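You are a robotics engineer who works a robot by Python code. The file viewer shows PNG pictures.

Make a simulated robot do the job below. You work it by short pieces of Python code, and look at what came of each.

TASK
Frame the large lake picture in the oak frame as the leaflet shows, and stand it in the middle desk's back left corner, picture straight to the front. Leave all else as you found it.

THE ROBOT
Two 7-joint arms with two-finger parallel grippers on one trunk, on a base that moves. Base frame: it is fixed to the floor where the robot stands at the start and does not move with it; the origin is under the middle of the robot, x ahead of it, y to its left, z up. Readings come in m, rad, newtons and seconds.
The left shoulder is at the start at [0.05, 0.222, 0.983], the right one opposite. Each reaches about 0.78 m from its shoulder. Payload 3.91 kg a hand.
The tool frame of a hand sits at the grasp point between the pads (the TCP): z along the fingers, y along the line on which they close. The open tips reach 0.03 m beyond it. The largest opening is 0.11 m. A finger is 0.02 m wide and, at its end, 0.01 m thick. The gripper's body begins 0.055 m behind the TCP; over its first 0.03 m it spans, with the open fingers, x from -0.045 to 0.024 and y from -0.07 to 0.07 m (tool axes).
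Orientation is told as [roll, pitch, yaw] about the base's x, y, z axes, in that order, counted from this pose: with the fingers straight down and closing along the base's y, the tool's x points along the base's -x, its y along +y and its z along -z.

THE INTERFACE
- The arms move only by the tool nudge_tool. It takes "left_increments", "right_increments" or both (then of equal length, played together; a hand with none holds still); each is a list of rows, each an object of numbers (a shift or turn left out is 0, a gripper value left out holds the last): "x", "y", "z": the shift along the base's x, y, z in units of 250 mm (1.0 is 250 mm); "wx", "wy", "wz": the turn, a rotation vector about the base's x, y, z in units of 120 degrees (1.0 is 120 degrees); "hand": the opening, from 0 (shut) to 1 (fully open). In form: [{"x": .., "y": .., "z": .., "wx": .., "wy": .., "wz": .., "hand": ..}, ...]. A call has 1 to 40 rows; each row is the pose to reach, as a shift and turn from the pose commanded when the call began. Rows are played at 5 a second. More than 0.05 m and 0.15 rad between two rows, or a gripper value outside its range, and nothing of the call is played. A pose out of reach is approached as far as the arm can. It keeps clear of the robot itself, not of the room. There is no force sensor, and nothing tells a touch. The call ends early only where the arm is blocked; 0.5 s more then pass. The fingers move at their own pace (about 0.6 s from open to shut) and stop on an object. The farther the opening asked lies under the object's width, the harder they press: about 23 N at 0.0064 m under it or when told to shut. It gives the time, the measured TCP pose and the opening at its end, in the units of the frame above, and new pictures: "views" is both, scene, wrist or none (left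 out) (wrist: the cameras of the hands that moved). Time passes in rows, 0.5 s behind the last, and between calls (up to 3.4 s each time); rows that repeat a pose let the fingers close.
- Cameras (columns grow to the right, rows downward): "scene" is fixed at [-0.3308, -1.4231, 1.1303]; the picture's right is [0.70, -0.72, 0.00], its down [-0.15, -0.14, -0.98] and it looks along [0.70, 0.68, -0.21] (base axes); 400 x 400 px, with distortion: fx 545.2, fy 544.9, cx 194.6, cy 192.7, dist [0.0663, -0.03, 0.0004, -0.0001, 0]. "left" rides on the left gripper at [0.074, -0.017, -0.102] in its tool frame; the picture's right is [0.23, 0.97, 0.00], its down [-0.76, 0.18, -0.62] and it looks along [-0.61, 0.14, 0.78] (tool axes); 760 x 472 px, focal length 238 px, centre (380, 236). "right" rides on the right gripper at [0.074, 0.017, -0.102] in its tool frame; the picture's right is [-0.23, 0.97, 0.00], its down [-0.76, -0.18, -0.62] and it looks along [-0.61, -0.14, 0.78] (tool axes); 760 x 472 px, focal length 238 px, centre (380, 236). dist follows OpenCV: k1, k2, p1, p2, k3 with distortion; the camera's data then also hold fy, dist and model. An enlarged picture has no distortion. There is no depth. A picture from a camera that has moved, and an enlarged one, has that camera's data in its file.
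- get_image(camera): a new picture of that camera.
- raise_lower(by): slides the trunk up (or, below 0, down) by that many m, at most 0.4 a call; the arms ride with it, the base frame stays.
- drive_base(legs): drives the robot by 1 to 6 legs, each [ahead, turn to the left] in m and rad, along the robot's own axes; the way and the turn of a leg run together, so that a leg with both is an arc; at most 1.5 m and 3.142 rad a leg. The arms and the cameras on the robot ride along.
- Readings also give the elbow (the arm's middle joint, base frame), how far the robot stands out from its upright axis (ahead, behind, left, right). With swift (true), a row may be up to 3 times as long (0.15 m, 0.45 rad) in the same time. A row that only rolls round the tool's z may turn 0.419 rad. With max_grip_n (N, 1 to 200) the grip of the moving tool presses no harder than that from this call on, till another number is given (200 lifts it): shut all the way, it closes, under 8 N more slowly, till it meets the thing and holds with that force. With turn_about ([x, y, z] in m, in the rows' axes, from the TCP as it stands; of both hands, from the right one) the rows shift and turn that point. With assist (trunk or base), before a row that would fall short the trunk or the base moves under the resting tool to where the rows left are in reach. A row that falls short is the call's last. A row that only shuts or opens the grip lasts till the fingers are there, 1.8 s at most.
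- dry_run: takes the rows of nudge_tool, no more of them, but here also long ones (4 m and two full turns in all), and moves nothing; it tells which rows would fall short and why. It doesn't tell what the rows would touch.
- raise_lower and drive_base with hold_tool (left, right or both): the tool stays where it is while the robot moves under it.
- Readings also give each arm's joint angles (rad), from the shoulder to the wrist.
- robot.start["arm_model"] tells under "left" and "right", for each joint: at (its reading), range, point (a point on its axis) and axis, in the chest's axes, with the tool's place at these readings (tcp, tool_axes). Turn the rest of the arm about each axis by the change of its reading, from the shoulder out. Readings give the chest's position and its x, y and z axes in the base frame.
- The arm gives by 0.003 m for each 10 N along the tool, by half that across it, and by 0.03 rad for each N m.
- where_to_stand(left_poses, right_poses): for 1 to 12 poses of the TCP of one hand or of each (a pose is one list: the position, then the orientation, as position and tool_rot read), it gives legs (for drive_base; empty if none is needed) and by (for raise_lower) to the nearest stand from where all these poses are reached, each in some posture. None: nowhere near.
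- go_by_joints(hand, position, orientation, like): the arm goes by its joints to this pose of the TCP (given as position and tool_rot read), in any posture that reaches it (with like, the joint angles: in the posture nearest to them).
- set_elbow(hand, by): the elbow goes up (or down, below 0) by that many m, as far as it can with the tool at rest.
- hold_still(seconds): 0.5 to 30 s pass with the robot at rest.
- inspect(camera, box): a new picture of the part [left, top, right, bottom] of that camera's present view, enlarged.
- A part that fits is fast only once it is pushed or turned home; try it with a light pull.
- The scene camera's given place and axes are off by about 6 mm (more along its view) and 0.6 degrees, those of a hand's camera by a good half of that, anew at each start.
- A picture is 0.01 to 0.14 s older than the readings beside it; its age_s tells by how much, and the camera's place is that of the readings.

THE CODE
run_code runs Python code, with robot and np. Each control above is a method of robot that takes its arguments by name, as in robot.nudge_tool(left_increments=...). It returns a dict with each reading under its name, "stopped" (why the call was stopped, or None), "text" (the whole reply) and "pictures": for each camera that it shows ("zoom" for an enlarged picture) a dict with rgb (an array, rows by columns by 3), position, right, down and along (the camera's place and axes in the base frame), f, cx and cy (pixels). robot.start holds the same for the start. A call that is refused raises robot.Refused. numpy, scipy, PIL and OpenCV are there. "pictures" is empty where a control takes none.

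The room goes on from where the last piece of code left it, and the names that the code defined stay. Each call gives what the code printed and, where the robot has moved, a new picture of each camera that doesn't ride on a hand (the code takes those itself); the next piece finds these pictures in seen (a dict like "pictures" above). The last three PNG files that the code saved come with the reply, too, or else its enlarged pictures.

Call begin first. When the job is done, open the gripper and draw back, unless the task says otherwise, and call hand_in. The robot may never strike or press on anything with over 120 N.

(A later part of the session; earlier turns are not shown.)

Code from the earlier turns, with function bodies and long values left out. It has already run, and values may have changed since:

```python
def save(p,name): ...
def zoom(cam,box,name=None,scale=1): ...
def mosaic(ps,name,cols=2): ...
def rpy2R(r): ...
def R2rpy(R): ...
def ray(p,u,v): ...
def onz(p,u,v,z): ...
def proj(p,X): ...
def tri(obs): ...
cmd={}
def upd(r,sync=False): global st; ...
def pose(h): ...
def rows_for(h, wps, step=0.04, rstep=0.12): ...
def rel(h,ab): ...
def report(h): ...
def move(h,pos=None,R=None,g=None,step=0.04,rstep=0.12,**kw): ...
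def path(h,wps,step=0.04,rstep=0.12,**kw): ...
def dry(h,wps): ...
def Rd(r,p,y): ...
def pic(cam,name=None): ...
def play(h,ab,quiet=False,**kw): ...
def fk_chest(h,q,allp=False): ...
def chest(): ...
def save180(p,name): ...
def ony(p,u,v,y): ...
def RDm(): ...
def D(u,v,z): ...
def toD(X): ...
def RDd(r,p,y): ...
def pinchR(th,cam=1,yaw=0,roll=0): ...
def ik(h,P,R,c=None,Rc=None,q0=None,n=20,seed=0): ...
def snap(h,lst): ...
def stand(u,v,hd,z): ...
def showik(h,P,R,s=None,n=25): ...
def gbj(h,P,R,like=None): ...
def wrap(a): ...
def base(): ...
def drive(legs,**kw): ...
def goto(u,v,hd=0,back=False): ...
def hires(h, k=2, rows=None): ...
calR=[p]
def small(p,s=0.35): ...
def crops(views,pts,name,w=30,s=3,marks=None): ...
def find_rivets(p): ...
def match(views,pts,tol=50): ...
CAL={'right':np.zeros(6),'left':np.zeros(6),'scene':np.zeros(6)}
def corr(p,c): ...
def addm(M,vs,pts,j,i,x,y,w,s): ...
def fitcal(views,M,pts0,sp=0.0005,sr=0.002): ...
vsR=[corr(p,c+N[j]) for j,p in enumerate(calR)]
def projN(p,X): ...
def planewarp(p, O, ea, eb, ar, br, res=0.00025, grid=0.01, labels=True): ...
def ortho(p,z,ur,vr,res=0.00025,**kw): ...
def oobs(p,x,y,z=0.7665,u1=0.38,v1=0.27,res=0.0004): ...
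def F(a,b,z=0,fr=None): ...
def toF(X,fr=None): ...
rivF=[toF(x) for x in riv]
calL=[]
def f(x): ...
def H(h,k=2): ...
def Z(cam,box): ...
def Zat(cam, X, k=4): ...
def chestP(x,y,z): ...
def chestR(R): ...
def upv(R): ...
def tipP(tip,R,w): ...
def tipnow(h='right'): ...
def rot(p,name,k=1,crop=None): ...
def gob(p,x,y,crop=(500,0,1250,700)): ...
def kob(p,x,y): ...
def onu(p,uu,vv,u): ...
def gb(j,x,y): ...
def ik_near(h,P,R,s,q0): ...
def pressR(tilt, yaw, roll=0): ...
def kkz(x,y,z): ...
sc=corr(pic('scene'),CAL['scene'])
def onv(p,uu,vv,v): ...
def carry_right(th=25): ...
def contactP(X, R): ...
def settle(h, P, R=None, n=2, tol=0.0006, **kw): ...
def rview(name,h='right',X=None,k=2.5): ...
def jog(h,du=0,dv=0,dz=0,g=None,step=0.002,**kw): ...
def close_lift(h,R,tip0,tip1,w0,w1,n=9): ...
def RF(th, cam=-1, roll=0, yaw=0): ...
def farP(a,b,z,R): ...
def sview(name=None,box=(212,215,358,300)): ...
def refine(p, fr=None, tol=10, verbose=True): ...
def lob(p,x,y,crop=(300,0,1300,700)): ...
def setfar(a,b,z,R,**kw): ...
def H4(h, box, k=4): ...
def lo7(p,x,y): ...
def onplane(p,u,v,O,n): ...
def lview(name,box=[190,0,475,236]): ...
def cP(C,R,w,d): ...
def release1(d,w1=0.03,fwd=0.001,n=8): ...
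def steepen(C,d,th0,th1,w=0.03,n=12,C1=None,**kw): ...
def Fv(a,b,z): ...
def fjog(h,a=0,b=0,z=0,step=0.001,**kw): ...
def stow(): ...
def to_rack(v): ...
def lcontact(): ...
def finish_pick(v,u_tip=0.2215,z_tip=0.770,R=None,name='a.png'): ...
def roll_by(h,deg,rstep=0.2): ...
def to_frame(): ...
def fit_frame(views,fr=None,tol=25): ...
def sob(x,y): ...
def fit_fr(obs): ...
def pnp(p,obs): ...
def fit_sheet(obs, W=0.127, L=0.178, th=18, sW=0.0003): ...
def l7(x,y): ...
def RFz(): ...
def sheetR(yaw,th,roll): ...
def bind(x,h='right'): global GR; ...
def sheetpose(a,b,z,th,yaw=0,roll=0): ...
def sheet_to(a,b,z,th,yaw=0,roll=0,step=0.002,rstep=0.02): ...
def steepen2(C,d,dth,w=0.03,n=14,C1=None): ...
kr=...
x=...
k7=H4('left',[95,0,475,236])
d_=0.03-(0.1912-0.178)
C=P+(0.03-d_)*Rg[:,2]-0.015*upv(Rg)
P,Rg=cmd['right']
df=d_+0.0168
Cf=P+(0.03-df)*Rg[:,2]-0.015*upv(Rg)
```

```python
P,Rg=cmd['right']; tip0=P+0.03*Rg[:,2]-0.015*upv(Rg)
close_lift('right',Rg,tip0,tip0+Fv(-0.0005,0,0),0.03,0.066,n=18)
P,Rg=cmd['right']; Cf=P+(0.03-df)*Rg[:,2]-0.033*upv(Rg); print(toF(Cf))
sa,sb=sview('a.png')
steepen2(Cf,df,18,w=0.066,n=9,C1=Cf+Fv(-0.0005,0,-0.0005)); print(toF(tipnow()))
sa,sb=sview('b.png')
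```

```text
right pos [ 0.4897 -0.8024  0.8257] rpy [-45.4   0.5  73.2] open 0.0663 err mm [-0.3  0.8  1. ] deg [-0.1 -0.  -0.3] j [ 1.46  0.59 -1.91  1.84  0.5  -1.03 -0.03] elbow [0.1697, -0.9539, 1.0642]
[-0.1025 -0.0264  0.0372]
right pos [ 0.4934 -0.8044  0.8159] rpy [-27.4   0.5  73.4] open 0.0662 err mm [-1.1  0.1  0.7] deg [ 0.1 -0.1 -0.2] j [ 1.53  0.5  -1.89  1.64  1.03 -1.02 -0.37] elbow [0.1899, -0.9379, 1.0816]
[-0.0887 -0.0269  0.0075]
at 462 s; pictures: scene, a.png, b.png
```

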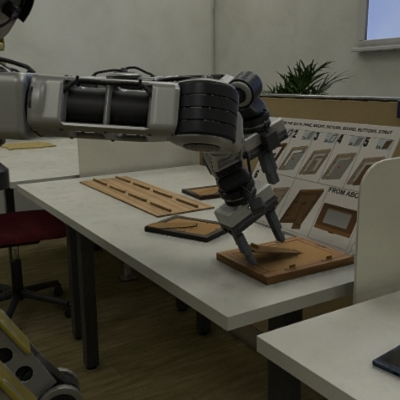

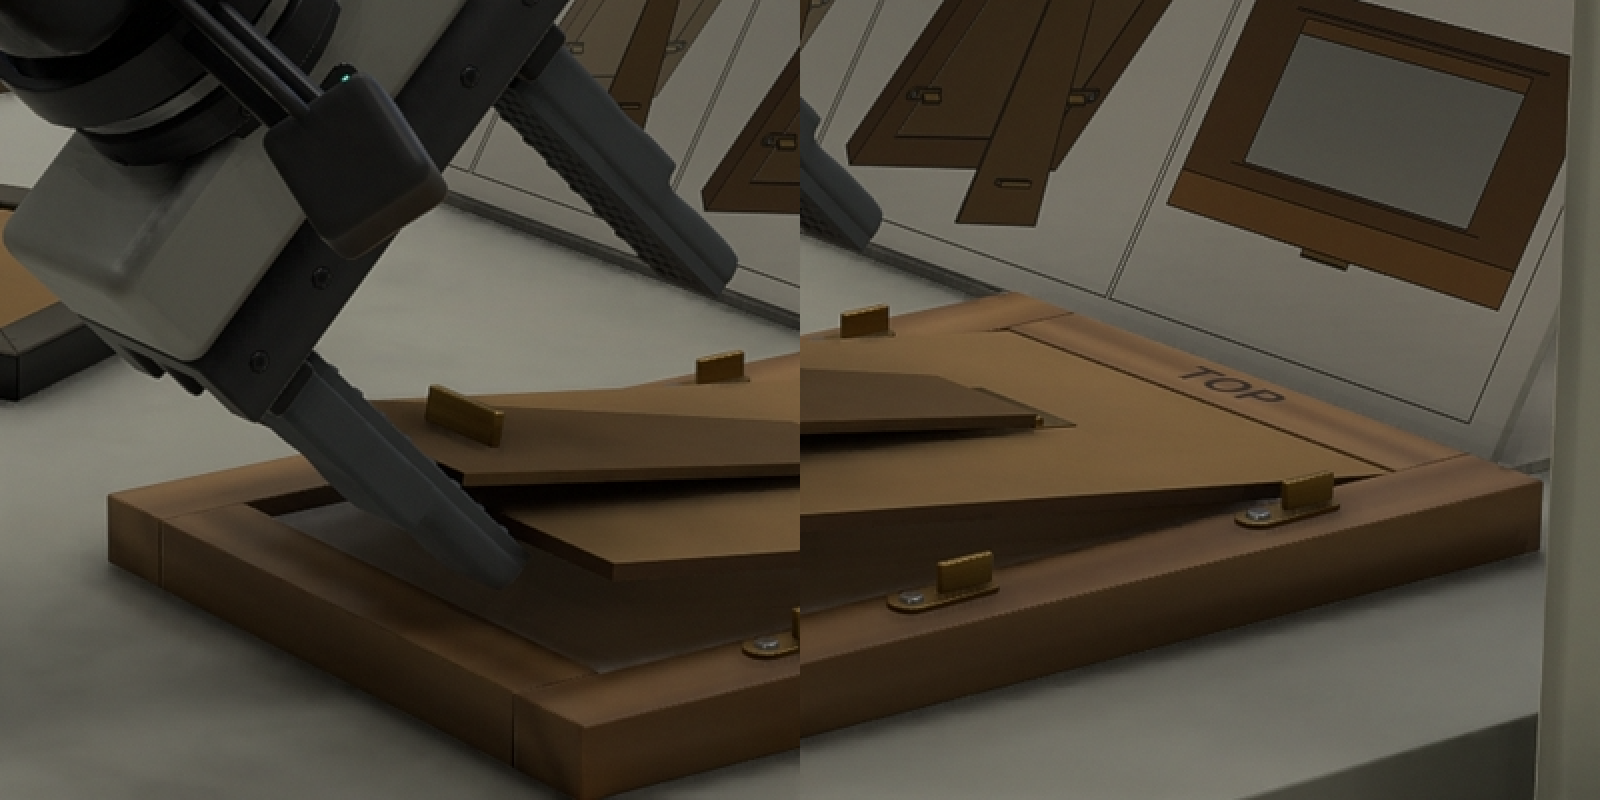

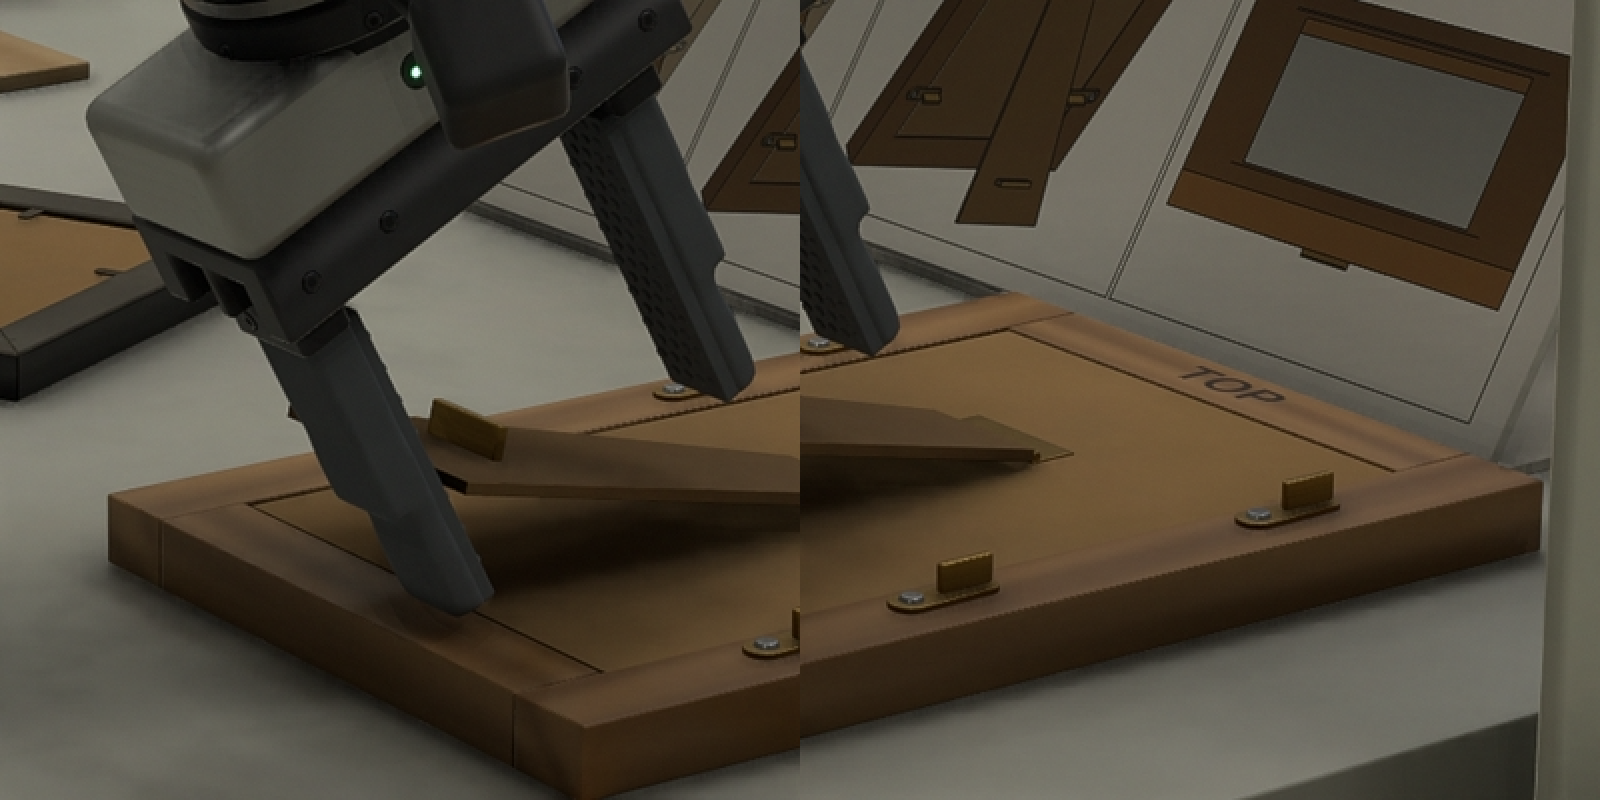

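```python
fjog('right',a=-0.008,step=0.001)
sa,sb=sview('a.png')
fjog('right',a=-0.012,step=0.001)
sa,sb=sview('b.png')
```

```text
right pos [ 0.4867 -0.8016  0.8161] rpy [-27.4   0.5  73.4] open 0.0662 err mm [-0.1  0.7  0.9] deg [ 0.1 -0.1 -0.2] j [ 1.53  0.52 -1.89  1.68  1.01 -1.03 -0.35] elbow [0.1866, -0.939, 1.0811]
right pos [ 0.4753 -0.7985  0.8155] rpy [-27.4   0.5  73.4] open 0.0662 err mm [-0.   0.5  0.3] deg [ 0.1 -0.1 -0.2] j [ 1.53  0.54 -1.9   1.74  0.99 -1.05 -0.31] elbow [0.1836, -0.9472, 1.0795]
at 466 s; pictures: scene, a.png, b.png
```

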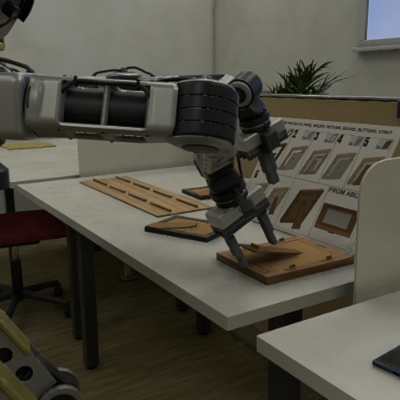

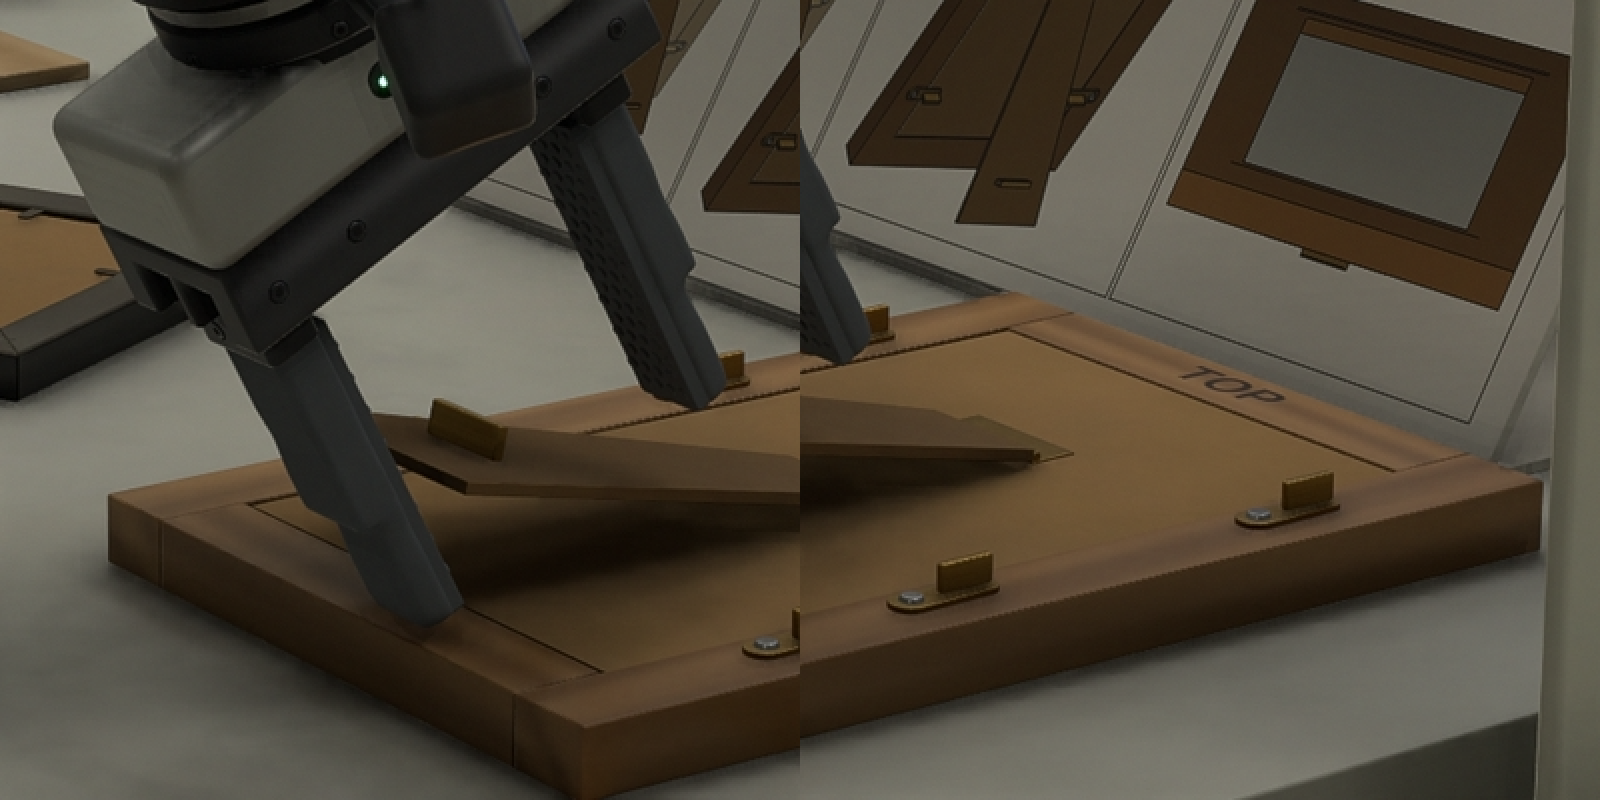

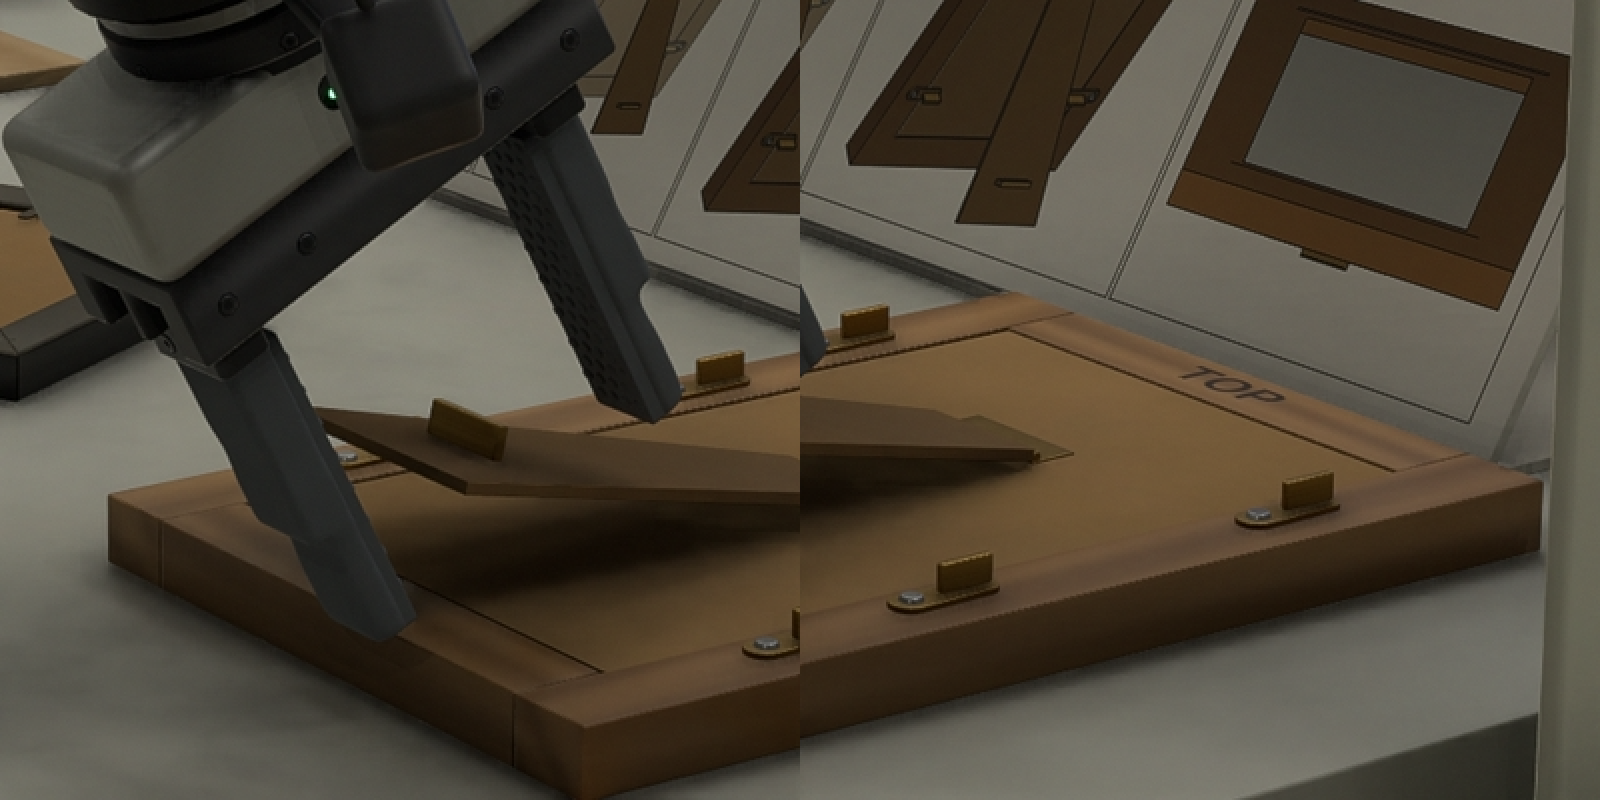

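```python
FR=fit_fr([('vNL',sob(347,456)),('vNR',sob(766,643)),('vFR',sob(1259,513)),('vFL',sob(820,343)),('oFR',sob(1541,482)),('oNR',sob(585,725)),('oNL',sob(108,495))])
P,Rg=cmd['right']
move('right',P-0.03*Rg[:,2]+Fv(-0.004,0,0),step=0.01,quiet=True)
fjog('right',z=0.03,step=0.015,quiet=True)
R=RF(60)
move('right',contactP(F(-0.066,0,0.05),R),R,g=0.0,step=0.015)
move('left',D(0.28,0.33,0.97),pinchR(68,1))
move('right',contactP(F(-0.066,0,0.028),R),R,step=0.01,quiet=True)
move('right',contactP(F(-0.066,0,0.0045),R),R,step=0.003)
sa,sb=sview('a.png')
fjog('right',z=0.05,step=0.015)
g=H('right'); rot(g,'b.png',-1,(300,0,1300,700))
```

```text
frame centre [0.253  0.1648 0.7665] yaw -0.52 res 1.12
right pos [ 0.5071 -0.7796  0.8479] rpy [-29.8   0.1  74.7] open 0.0001 err mm [1.2 1.6 0.4] deg [-0.1  0.2  0. ] j [ 1.59  0.46 -1.87  1.67  1.04 -1.05 -0.34] elbow [0.2013, -0.9311, 1.0946]
left pos [ 0.644  -0.6464  0.9699] rpy [  22.3    0.  -104.7] open 0.0001 err mm [-0.   1.1 -0.1] deg [-0.1 -0.3  0.1] j [ 1.64  0.36 -1.51  1.26  1.26 -1.49 -0.48] elbow [0.4924, -0.3504, 1.1165]
right pos [ 0.5048 -0.7804  0.8036] rpy [-29.9   0.1  74.7] open 0.0001 err mm [-1.1  0.8  1.6] deg [-0.1  0.1  0. ] j [ 1.5   0.44 -1.9   1.62  0.95 -1.   -0.3 ] elbow [0.204, -0.9249, 1.0694]
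right pos [ 0.5062 -0.7804  0.8518] rpy [-29.8   0.1  74.7] open 0.0001 err mm [ 0.3  0.8 -0.2] deg [-0.1  0.2  0. ] j [ 1.58  0.47 -1.84  1.68  1.04 -1.07 -0.35] elbow [0.1987, -0.9316, 1.0927]
at 474 s; pictures: scene, a.png, b.png
```

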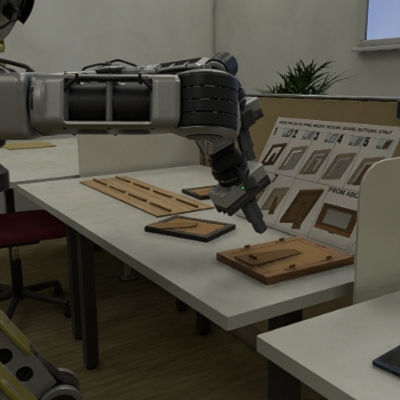

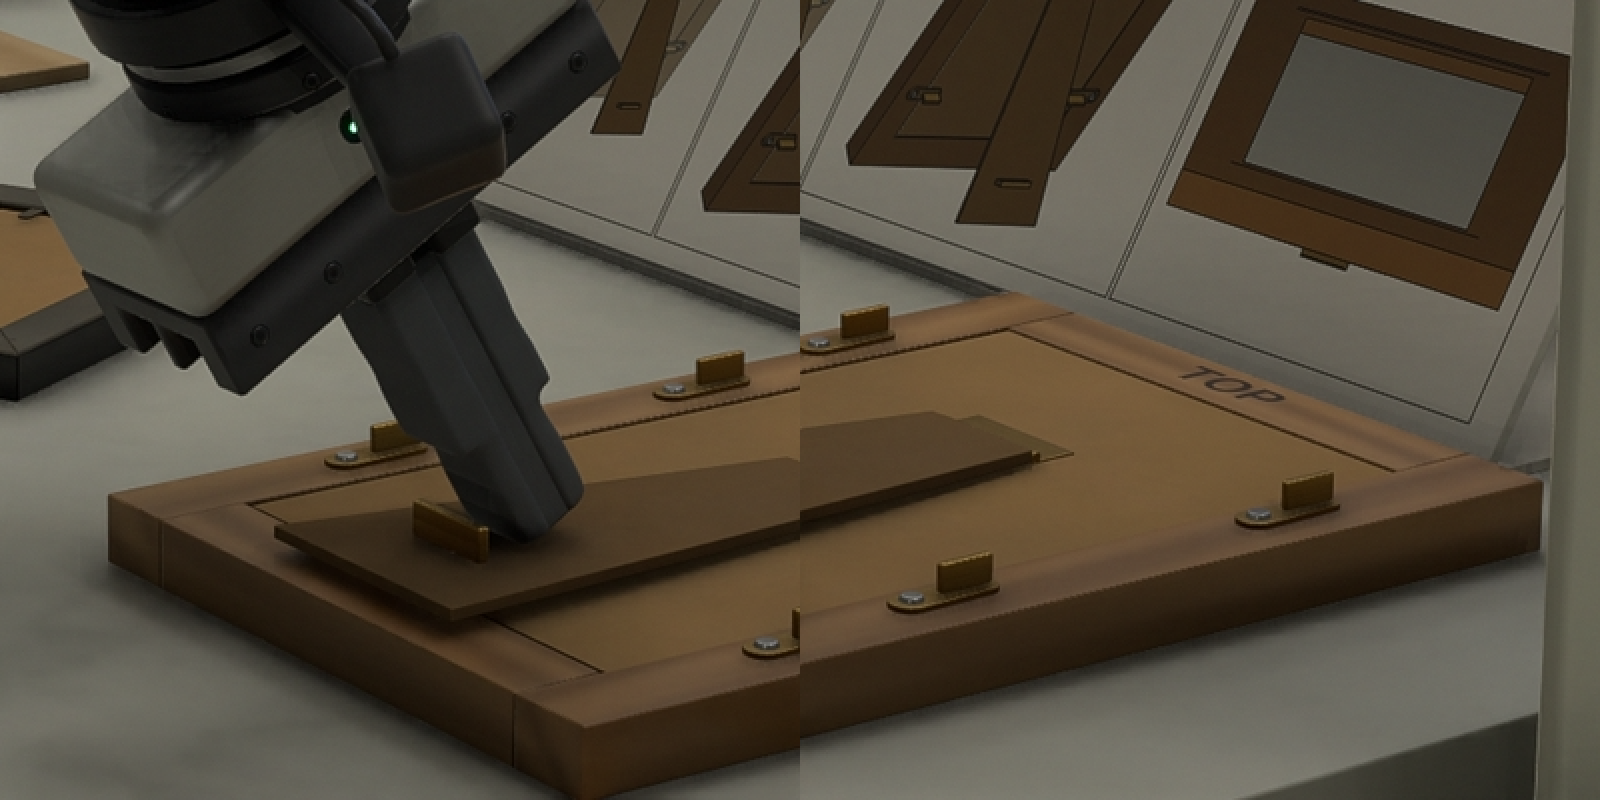

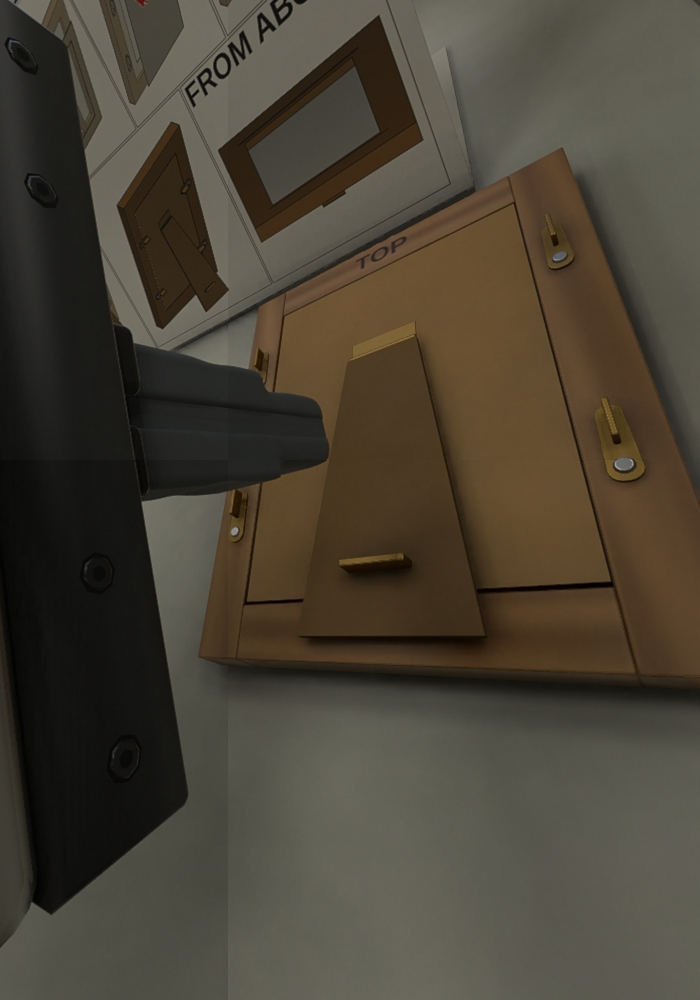

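```python
c5=corr(calR[5],CAL['right']); c3=corr(calR[3],CAL['right']); c0=vsR[0]
print('desk right edge',toD(onz(c0,273,0,.751)),toD(onz(c0,503,278,.751)),toD(onz(c0,716,570,.751)))
kL=corr(calL[0],CAL['left'])
print('black frame',[toD(onz(kL,2*x,2*y,.766)).round(3) for x,y in [(410,101),(480,152),(639,25)]],toD(onz(corr(calR[4],CAL['right']),(532+395-532)/.35,(383-330)/.35,.766)))
print('black2',[toD(onz(sc,x,y,.766)).round(3) for x,y in [(145,227),(177,215),(235,224),(207,237)]])
print('leaflet',[toD(onz(c0,x,y,.753)).round(3) for x,y in [(725,413),(1230,310)]])
print('leaf top',toD(tri([(c0,1357,702),(sc,277,117)])[0]))
print('divider front',toD(tri([(c0,503,278),(sc,353,304)])[0]), onv(sc,357,200,-0.02),onv(sc,385,160,-0.02))
mosaic([ortho(vsR[j],0.7755,(0.18,0.225),(0.225,0.255),0.0001) for j in (0,3,6)],'a.png',3)
move('right',D(0.14,0.14,0.93),pinchR(70,-1))
move('left',D(0.14,0.50,1.06),pinchR(60,1))
drive([[0.11,0]])
```

```text
desk right edge [ 0.0848 -0.002   0.751 ] [0.2236 0.0105 0.751 ] [0.6996 0.0155 0.751 ]
black frame [array([0.184, 0.368, 0.766]), array([0.306, 0.425, 0.766]), array([0.229, 0.587, 0.766])] [0.1861 0.3545 0.766 ]
black2 [array([0.105, 0.519, 0.766]), array([0.23 , 0.579, 0.766]), array([0.307, 0.417, 0.766]), array([0.187, 0.36 , 0.766])]
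leaflet [array([0.387, 0.117, 0.753]), array([0.391, 0.534, 0.753])]
leaf top [0.5253 0.525  1.0168]
divider front [ 0.2489 -0.0172  0.7186] [ 0.2561 -0.02    0.9173] [ 0.3209 -0.02    0.9816]
right pos [ 0.4619 -0.7947  0.9292] rpy [-19.9   0.3  75.1] open 0.0001 err mm [ 1.8  0.7 -0.8] deg [-0.2  0.2 -0.1] j [ 1.72  0.59 -1.75  1.78  1.37 -1.27 -0.52] elbow [0.1715, -0.952, 1.1409]
left pos [ 0.5543 -0.4448  1.0613] rpy [  30.3    0.  -105. ] open 0.0001 err mm [2.2 2.6 1.3] deg [-0.1 -0.2 -0.2] j [ 1.77  1.09 -1.35  2.17  1.36 -1.68 -0.34] elbow [0.4439, -0.1418, 1.1436]
base u,v,hd -0.222 0.317 -11.0 odo [0.1529, -0.5303, -0.448] chest [0.155, -0.5313, 1.1093] t 478.5
at 478 s; pictures: scene, a.png
```

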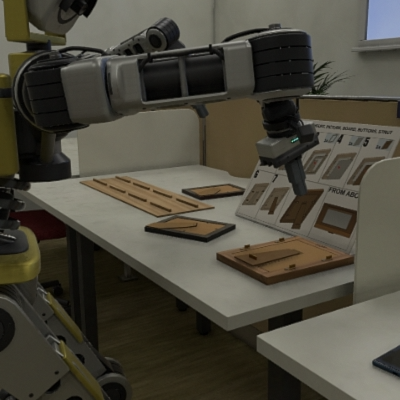

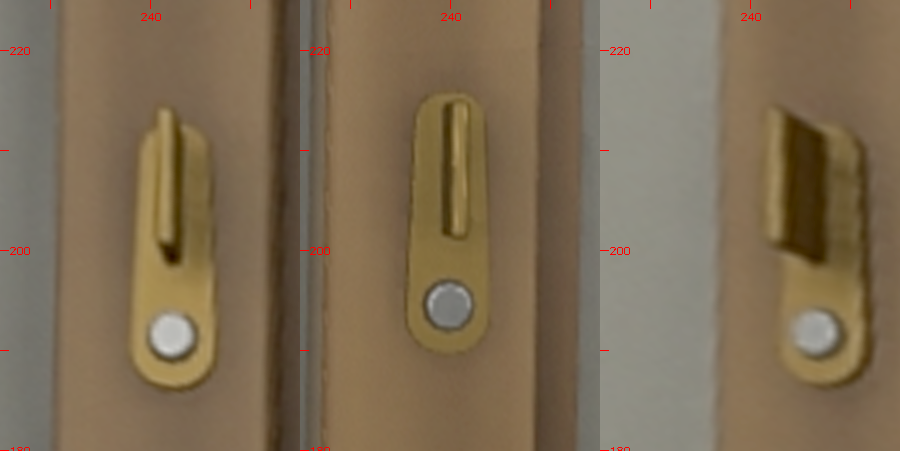

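```python
def RV(yaw): return RFz()@Rd(0,0,yaw)
def btn_pose(i,ang,ztip):
    a,b,_=rivF[i]; t=np.radians(ang)
    return F(a+0.0145*np.cos(t),b+0.0145*np.sin(t),ztip+0.03),RV(ang)
move('left',D(0.15,0.50,1.06),pinchR(60,1))
move('right',F(-0.06,0.02,0.12),RV(30),g=0.018)
P,R=btn_pose(0,0,0.03); move('right',P,R,step=0.02)
P,R=btn_pose(0,0,0.013); move('right',P,R,step=0.006)
dry('right',[btn_pose(0,a,0.0035)+(None,) for a in (0,-45,-90)]+[btn_pose(1,0,0.03)+(None,)]+[btn_pose(1,a,0.0035)+(None,) for a in (0,-45,-90)])
z=Zat('right',F(-0.04,0.074,0.01),4); save180(z,'a.png')
sa,sb=sview('b.png')
```

```text
left pos [ 0.5598 -0.4474  1.0607] rpy [  30.4   -0.1 -104.7] open 0.0001 err mm [-1.9  2.5  0.7] deg [-0.1 -0.3  0.1] j [ 1.82  1.25 -1.24  2.52  1.55 -1.78 -0.16] elbow [0.5134, -0.1515, 1.1424]
right pos [ 0.5228 -0.7661  0.8878] rpy [ 0.1 -0.1 14.7] open 0.0181 err mm [-0.3 -1.   1.3] deg [ 0.1 -0.1 -0. ] j [ 1.6   0.4  -1.72  1.68  1.58 -1.43  0.57] elbow [0.3149, -0.9627, 1.1149]
right pos [ 0.5564 -0.7203  0.8267] rpy [ -0.3   0.1 -15.5] open 0.0181 err mm [-0.  -1.9  0.2] deg [-0.3  0.1 -0.2] j [ 1.47  0.18 -1.75  1.45  1.49 -1.37  1.1 ] elbow [0.3504, -0.9117, 1.0793]
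right pos [ 0.5547 -0.7167  0.8097] rpy [ -0.3   0.1 -15.4] open 0.0181 err mm [-1.7  1.7  0.2] deg [-0.3  0.1 -0. ] j [ 1.44  0.17 -1.76  1.43  1.47 -1.34  1.1 ] elbow [0.3542, -0.9104, 1.0656]
every row is in reach
at 485 s; pictures: scene, a.png, b.png
```

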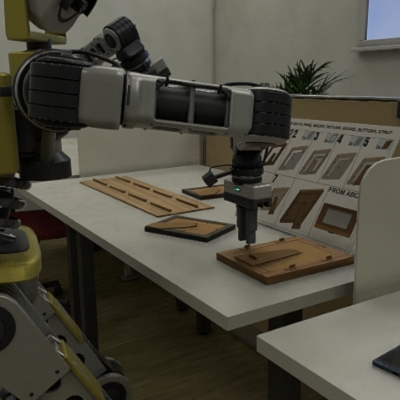

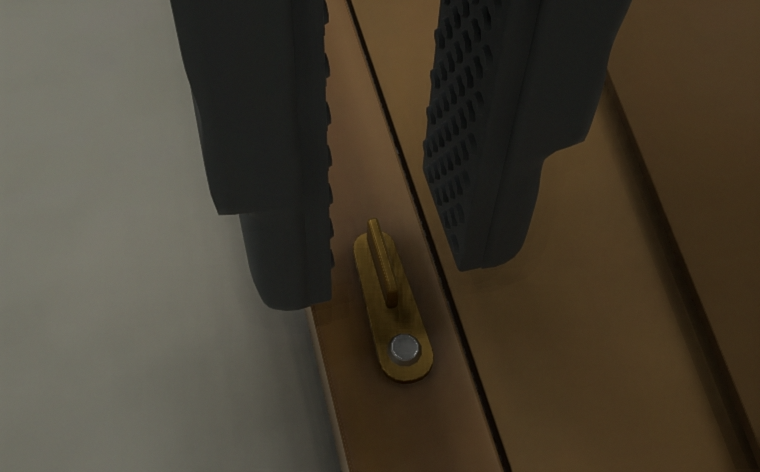

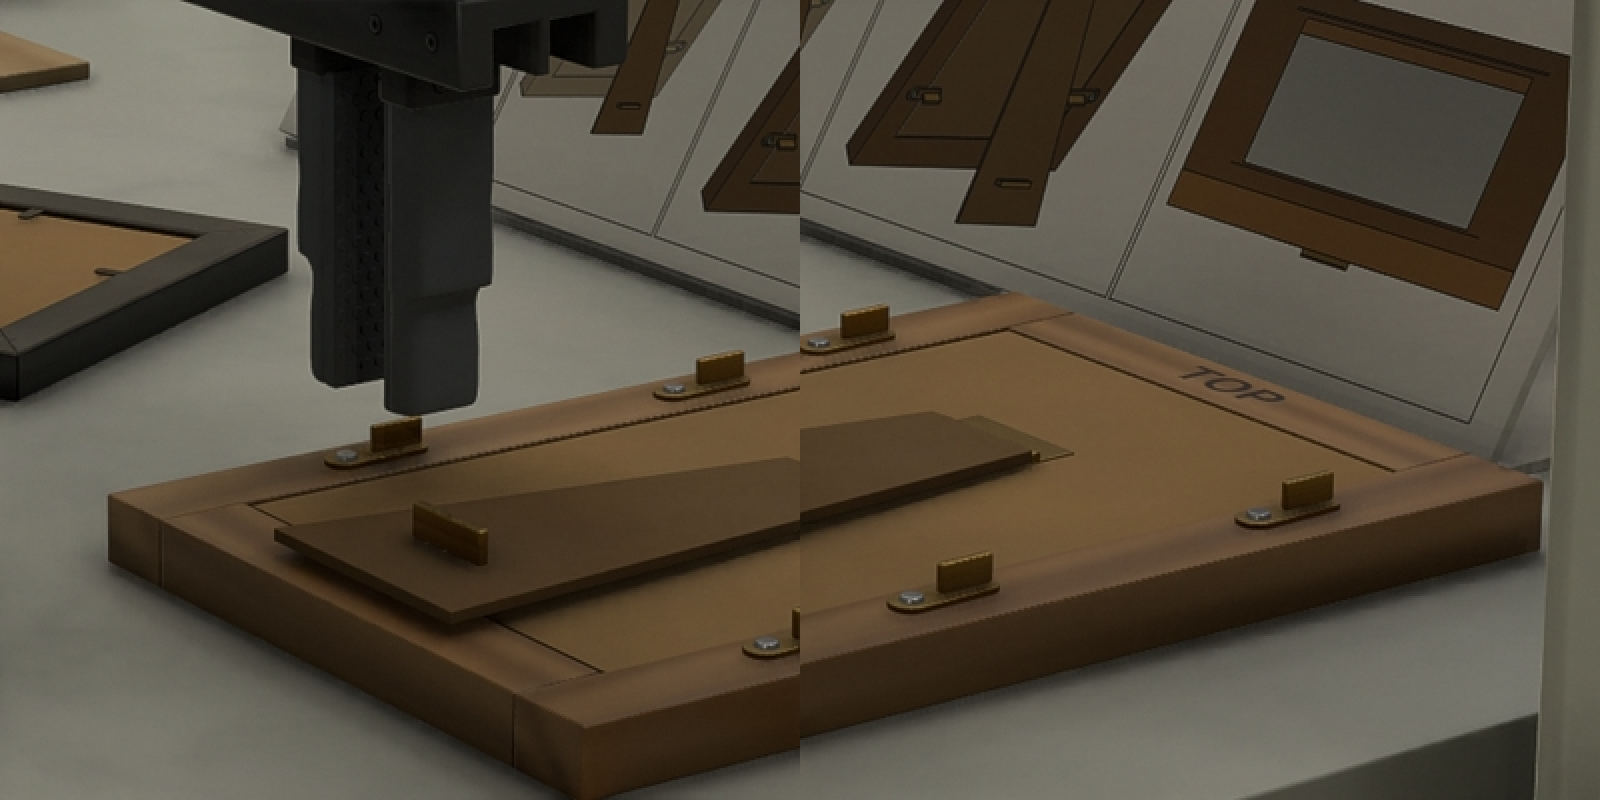

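```python
P,R=btn_pose(0,0,0.0035); move('right',P,R,step=0.003)
play('right',[(P,R,0.008),(P,R,0.004),(P,R,0.0),(P,R,0.0)])
play('right',[btn_pose(0,-a,0.0035)+(None,) for a in np.arange(5,46,5)])
sa,sb=sview('a.png')
play('right',[btn_pose(0,-a,0.0035)+(None,) for a in np.arange(50,91,5)])
P,R=cmd['right']; play('right',[(P,R,0.014)]*2)
fjog('right',z=0.02,step=0.008)
sa,sb=sview('b.png')
```

```text
right pos [ 0.5558 -0.719   0.8002] rpy [ -0.3  -0.1 -15.4] open 0.0181 err mm [-0.6 -0.6  0.2] deg [-0.3  0.  -0. ] j [ 1.44  0.17 -1.79  1.42  1.47 -1.32  1.1 ] elbow [0.3531, -0.9097, 1.0646]
right pos [ 0.5559 -0.719   0.8   ] rpy [ -0.3  -0.1 -15.4] open 0.001 err mm [-0.5 -0.6  0. ] deg [-0.3  0.  -0. ] j [ 1.44  0.17 -1.79  1.42  1.47 -1.31  1.1 ] elbow [0.3531, -0.9097, 1.0646]
right pos [ 0.5498 -0.7267  0.801 ] rpy [ -0.2  -0.1 -60.4] open 0.001 err mm [0.2 0.4 1. ] deg [-0.1  0.1 -0.1] j [ 1.43  0.21 -1.77  1.46  1.46 -1.34  1.88] elbow [0.3459, -0.9199, 1.0594]
right pos [ 0.5376 -0.7295  0.8023] rpy [  -0.1   -0.1 -105.5] open 0.001 err mm [-1.  -1.   2.3] deg [-0.1  0.1 -0.2] j [ 1.42  0.24 -1.75  1.52  1.43 -1.35  2.7 ] elbow [0.3381, -0.9275, 1.0595]
right pos [ 0.5376 -0.7296  0.8024] rpy [  -0.1    0.  -105.5] open 0.0142 err mm [-1.  -1.1  2.4] deg [ 0.   0.1 -0.2] j [ 1.42  0.24 -1.75  1.52  1.43 -1.35  2.7 ] elbow [0.3381, -0.9275, 1.0595]
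right pos [ 0.5377 -0.7286  0.8222] rpy [  -0.1    0.  -105.5] open 0.0142 err mm [-0.9 -0.1  2.2] deg [ 0.   0.1 -0.2] j [ 1.45  0.25 -1.73  1.55  1.46 -1.38  2.7 ] elbow [0.3392, -0.9292, 1.0669]
at 494 s; pictures: scene, a.png, b.png
```

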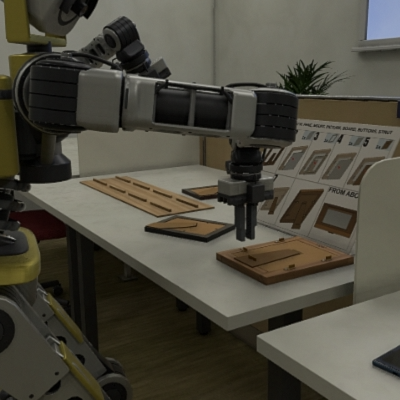

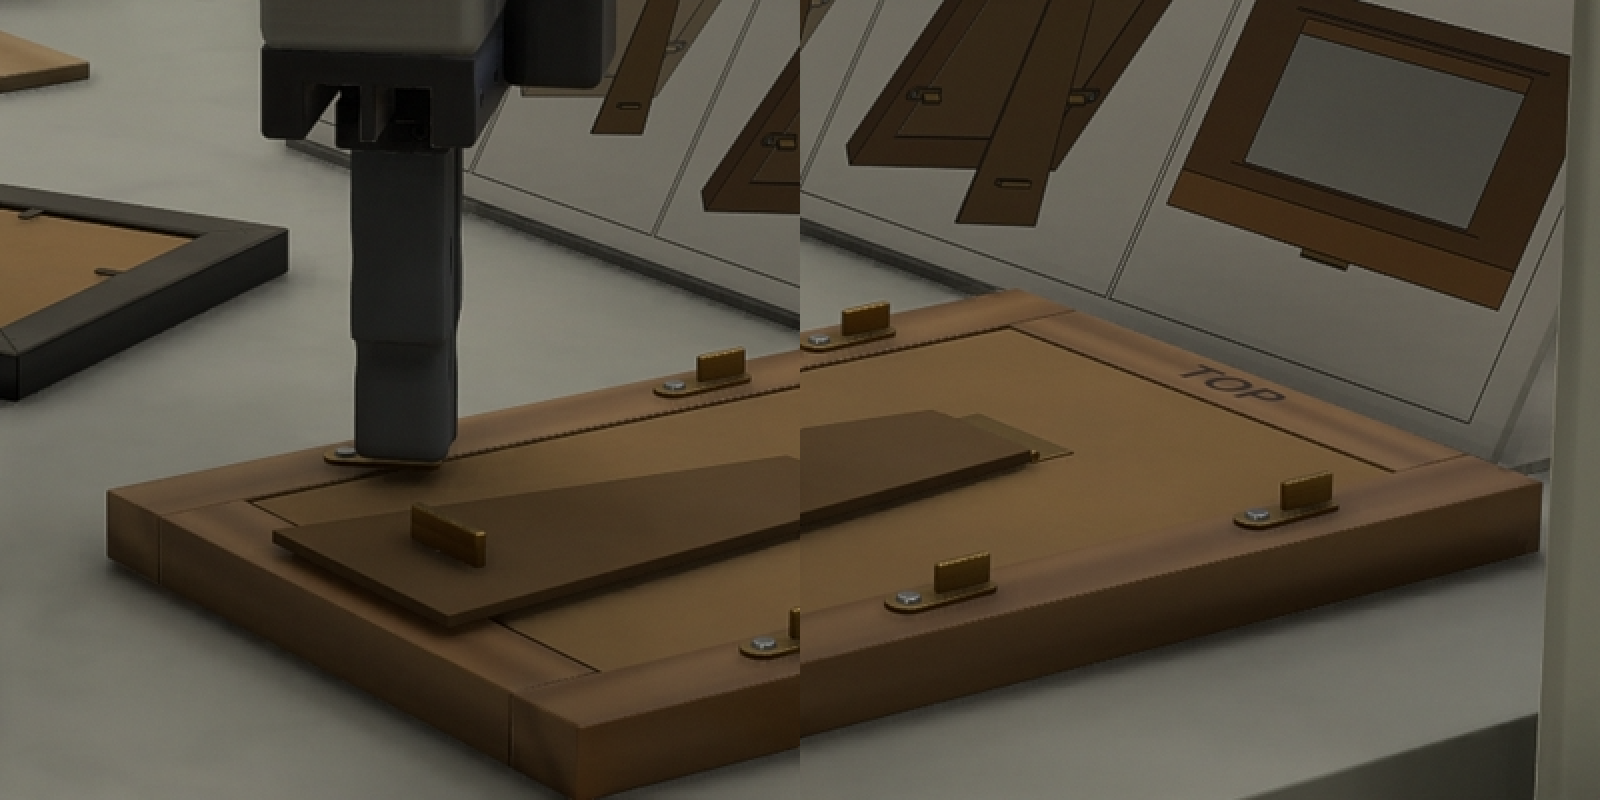

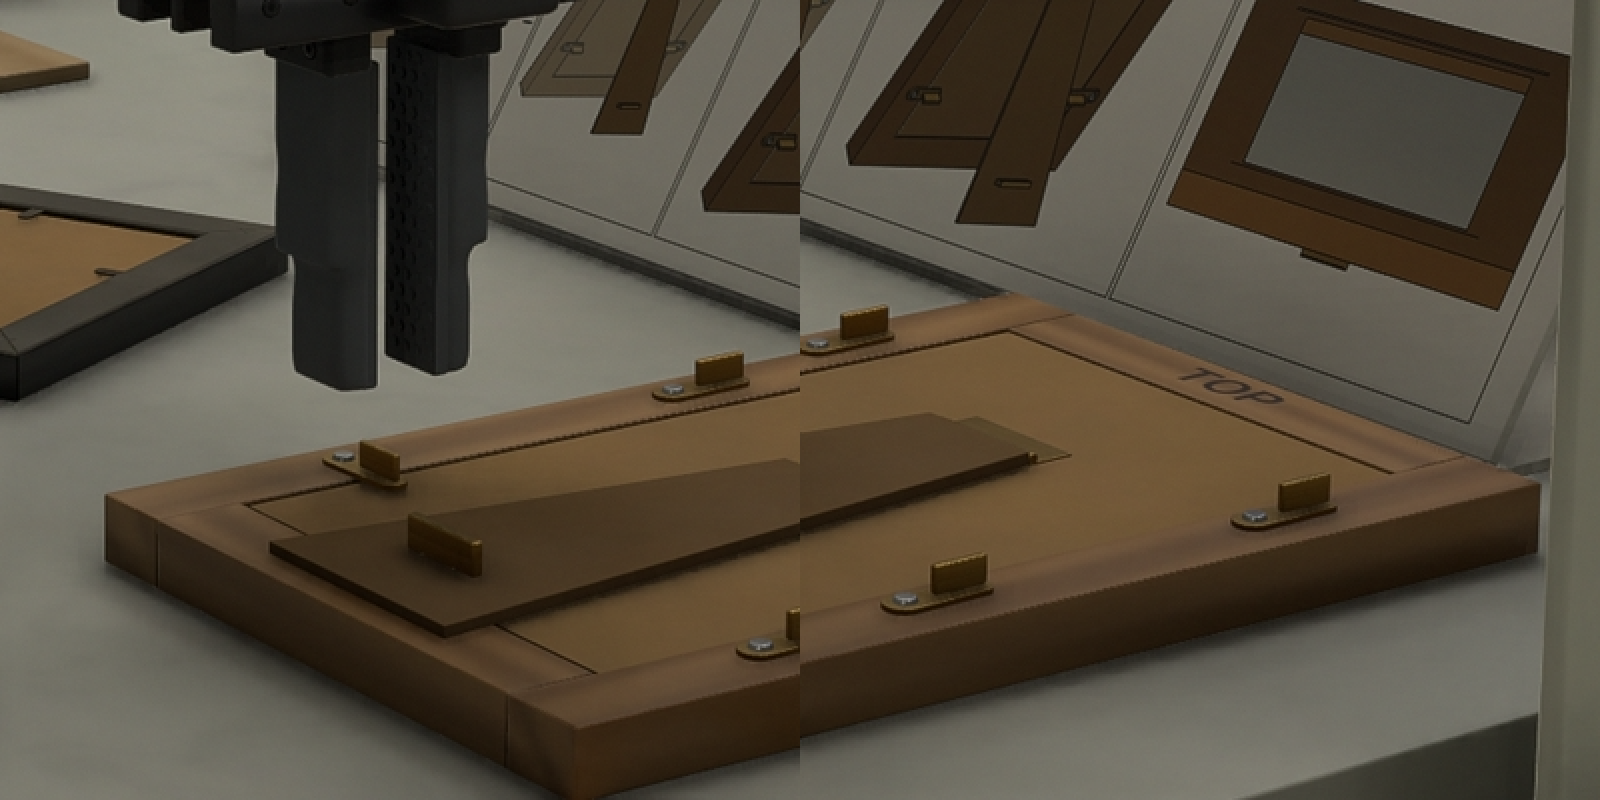

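```python
FR=fit_fr([('vNL',sob(344,457)),('vNR',sob(760,645)),('vFR',sob(1255,516)),('vFL',sob(818,344)),('oFR',sob(1539,484)),('oNR',sob(579,728)),('oNL',sob(105,495))])
def turn_button(i,sgn,name):
    global sa,sb
    P,R=btn_pose(i,0,0.028); 
    if not move('right',P,R,g=0.018,step=0.025): return False
    P,R=btn_pose(i,0,0.013); move('right',P,R,step=0.006,quiet=True)
    P,R=btn_pose(i,0,0.0035); move('right',P,R,step=0.003)
    play('right',[(P,R,0.008),(P,R,0.004),(P,R,0.0),(P,R,0.0)])
    if not play('right',[btn_pose(i,sgn*a,0.0035-0.001*a/90)+(None,) for a in np.arange(5,91,5)]): return False
    P,R=cmd['right']; play('right',[(P,R,0.014)]*2,quiet=True)
    fjog('right',z=0.028,step=0.008,quiet=True)
    sa,sb=sview(name); return True
fjog('right',z=0.008,step=0.008,quiet=True)
turn_button(1,-1,'a.png')
```

```text
frame centre [0.2516 0.1643 0.7665] yaw -0.74 res 1.08
right pos [ 0.6459 -0.7429  0.826 ] rpy [ -0.2   0.1 -15.3] open 0.0183 err mm [-1.   1.   1.5] deg [-0.2  0.2  0.2] j [ 1.43 -0.06 -1.68  0.83  1.53 -1.41  0.72] elbow [0.3826, -0.8465, 1.0639]
right pos [ 0.6455 -0.7443  0.8029] rpy [ -0.2   0.  -15.5] open 0.0183 err mm [-1.4 -0.4  2.9] deg [-0.2  0.1  0.1] j [ 1.38 -0.08 -1.69  0.79  1.5  -1.37  0.7 ] elbow [0.3797, -0.8431, 1.0527]
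right pos [ 0.6456 -0.7442  0.8029] rpy [ -0.3   0.  -15.5] open 0.0014 err mm [-1.3 -0.3  2.9] deg [-0.3  0.1  0.1] j [ 1.38 -0.08 -1.69  0.78  1.5  -1.37  0.7 ] elbow [0.3797, -0.8431, 1.0527]
right pos [ 0.629  -0.7524  0.8018] rpy [   0.2    0.1 -105.8] open 0.0014 err mm [-0.   1.6  2.8] deg [ 0.  -0.3 -0.2] j [ 1.4   0.03 -1.71  0.96  1.51 -1.35  2.34] elbow [0.3699, -0.8702, 1.0574]
at 509 s; pictures: scene, a.png
```

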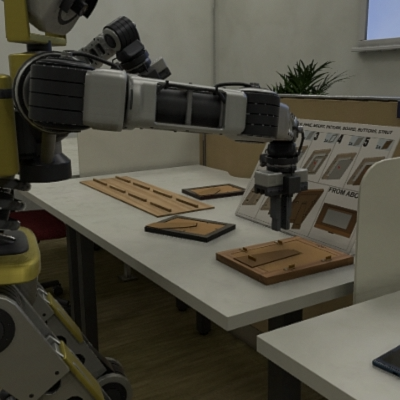

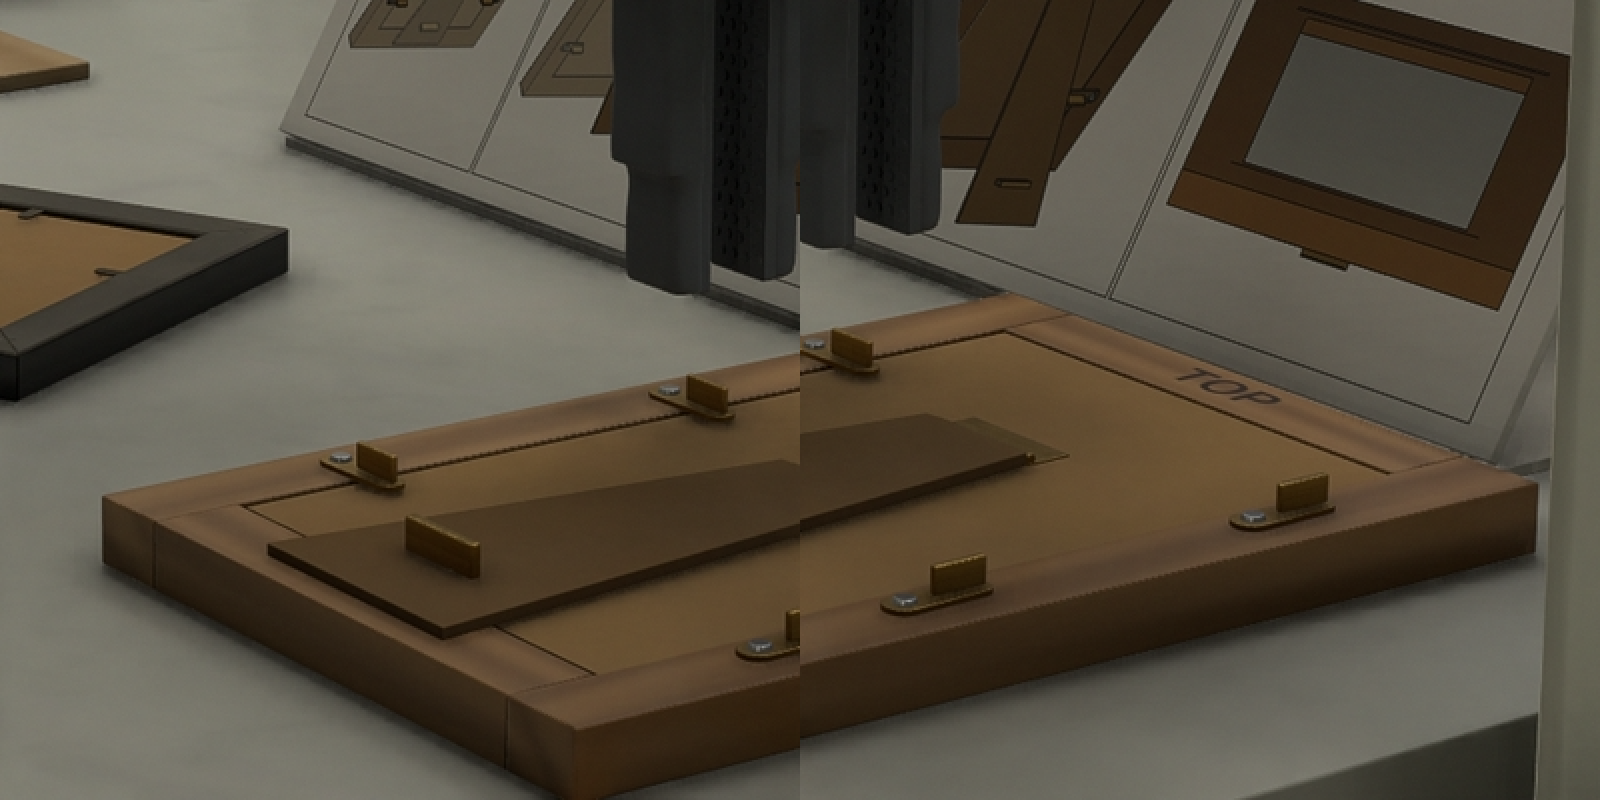

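```python
FR=fit_fr([('vNL',sob(341,457)),('vNR',sob(760,646)),('vFR',sob(1254,517)),('vFL',sob(815,344)),('oFR',sob(1537,484)),('oNR',sob(577,729)),('oNL',sob(103,497))])
def ona(p,u,v,b):
    o,d=ray(p,u,v); o_=toF(o); d_=RFz().T@d; return o_+d_*(b-o_[1])/d_[1]
print('tab',ona(*sob(479,545),-0.012),ona(*sob(479,576),-0.012),ona(*sob(407,517),0.012),'foot',ona(*sob(444,629),-0.032),'hinge',ona(*sob(1030,457),-0.016))
cmd['right']=(cmd['right'][0]+[0,0,0.0018],cmd['right'][1])
move('right',F(-0.0815,0,0.03+0.035),RV(-90),g=0.02,step=0.025)
move('right',F(-0.0815,0,0.03+0.0065),RV(-90),step=0.005)
sa,sb=sview('a.png')
```

```text
frame centre [0.2509 0.1642 0.7665] yaw -0.61 res 0.81
tab [-0.0801 -0.012   0.0109] [-0.08  -0.012  0.004] [-0.0814  0.012   0.0106] foot [-0.1039 -0.032   0.0029] hinge [ 0.0286 -0.016   0.0018]
right pos [ 0.4952 -0.7784  0.83  ] rpy [  -0.1   -0.1 -105.3] open 0.0205 err mm [ 0.2  0.3 -1.5] deg [-0.1  0.1  0.1] j [ 1.47  0.47 -1.75  1.76  1.44 -1.37  2.69] elbow [0.2964, -0.98, 1.0782]
right pos [ 0.4937 -0.7781  0.8023] rpy [  -0.2   -0.2 -105.2] open 0.0205 err mm [-1.3  0.6 -0.7] deg [-0.1  0.2  0.2] j [ 1.41  0.46 -1.77  1.73  1.38 -1.33  2.69] elbow [0.2971, -0.9748, 1.0664]
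at 512 s; pictures: scene, a.png
```

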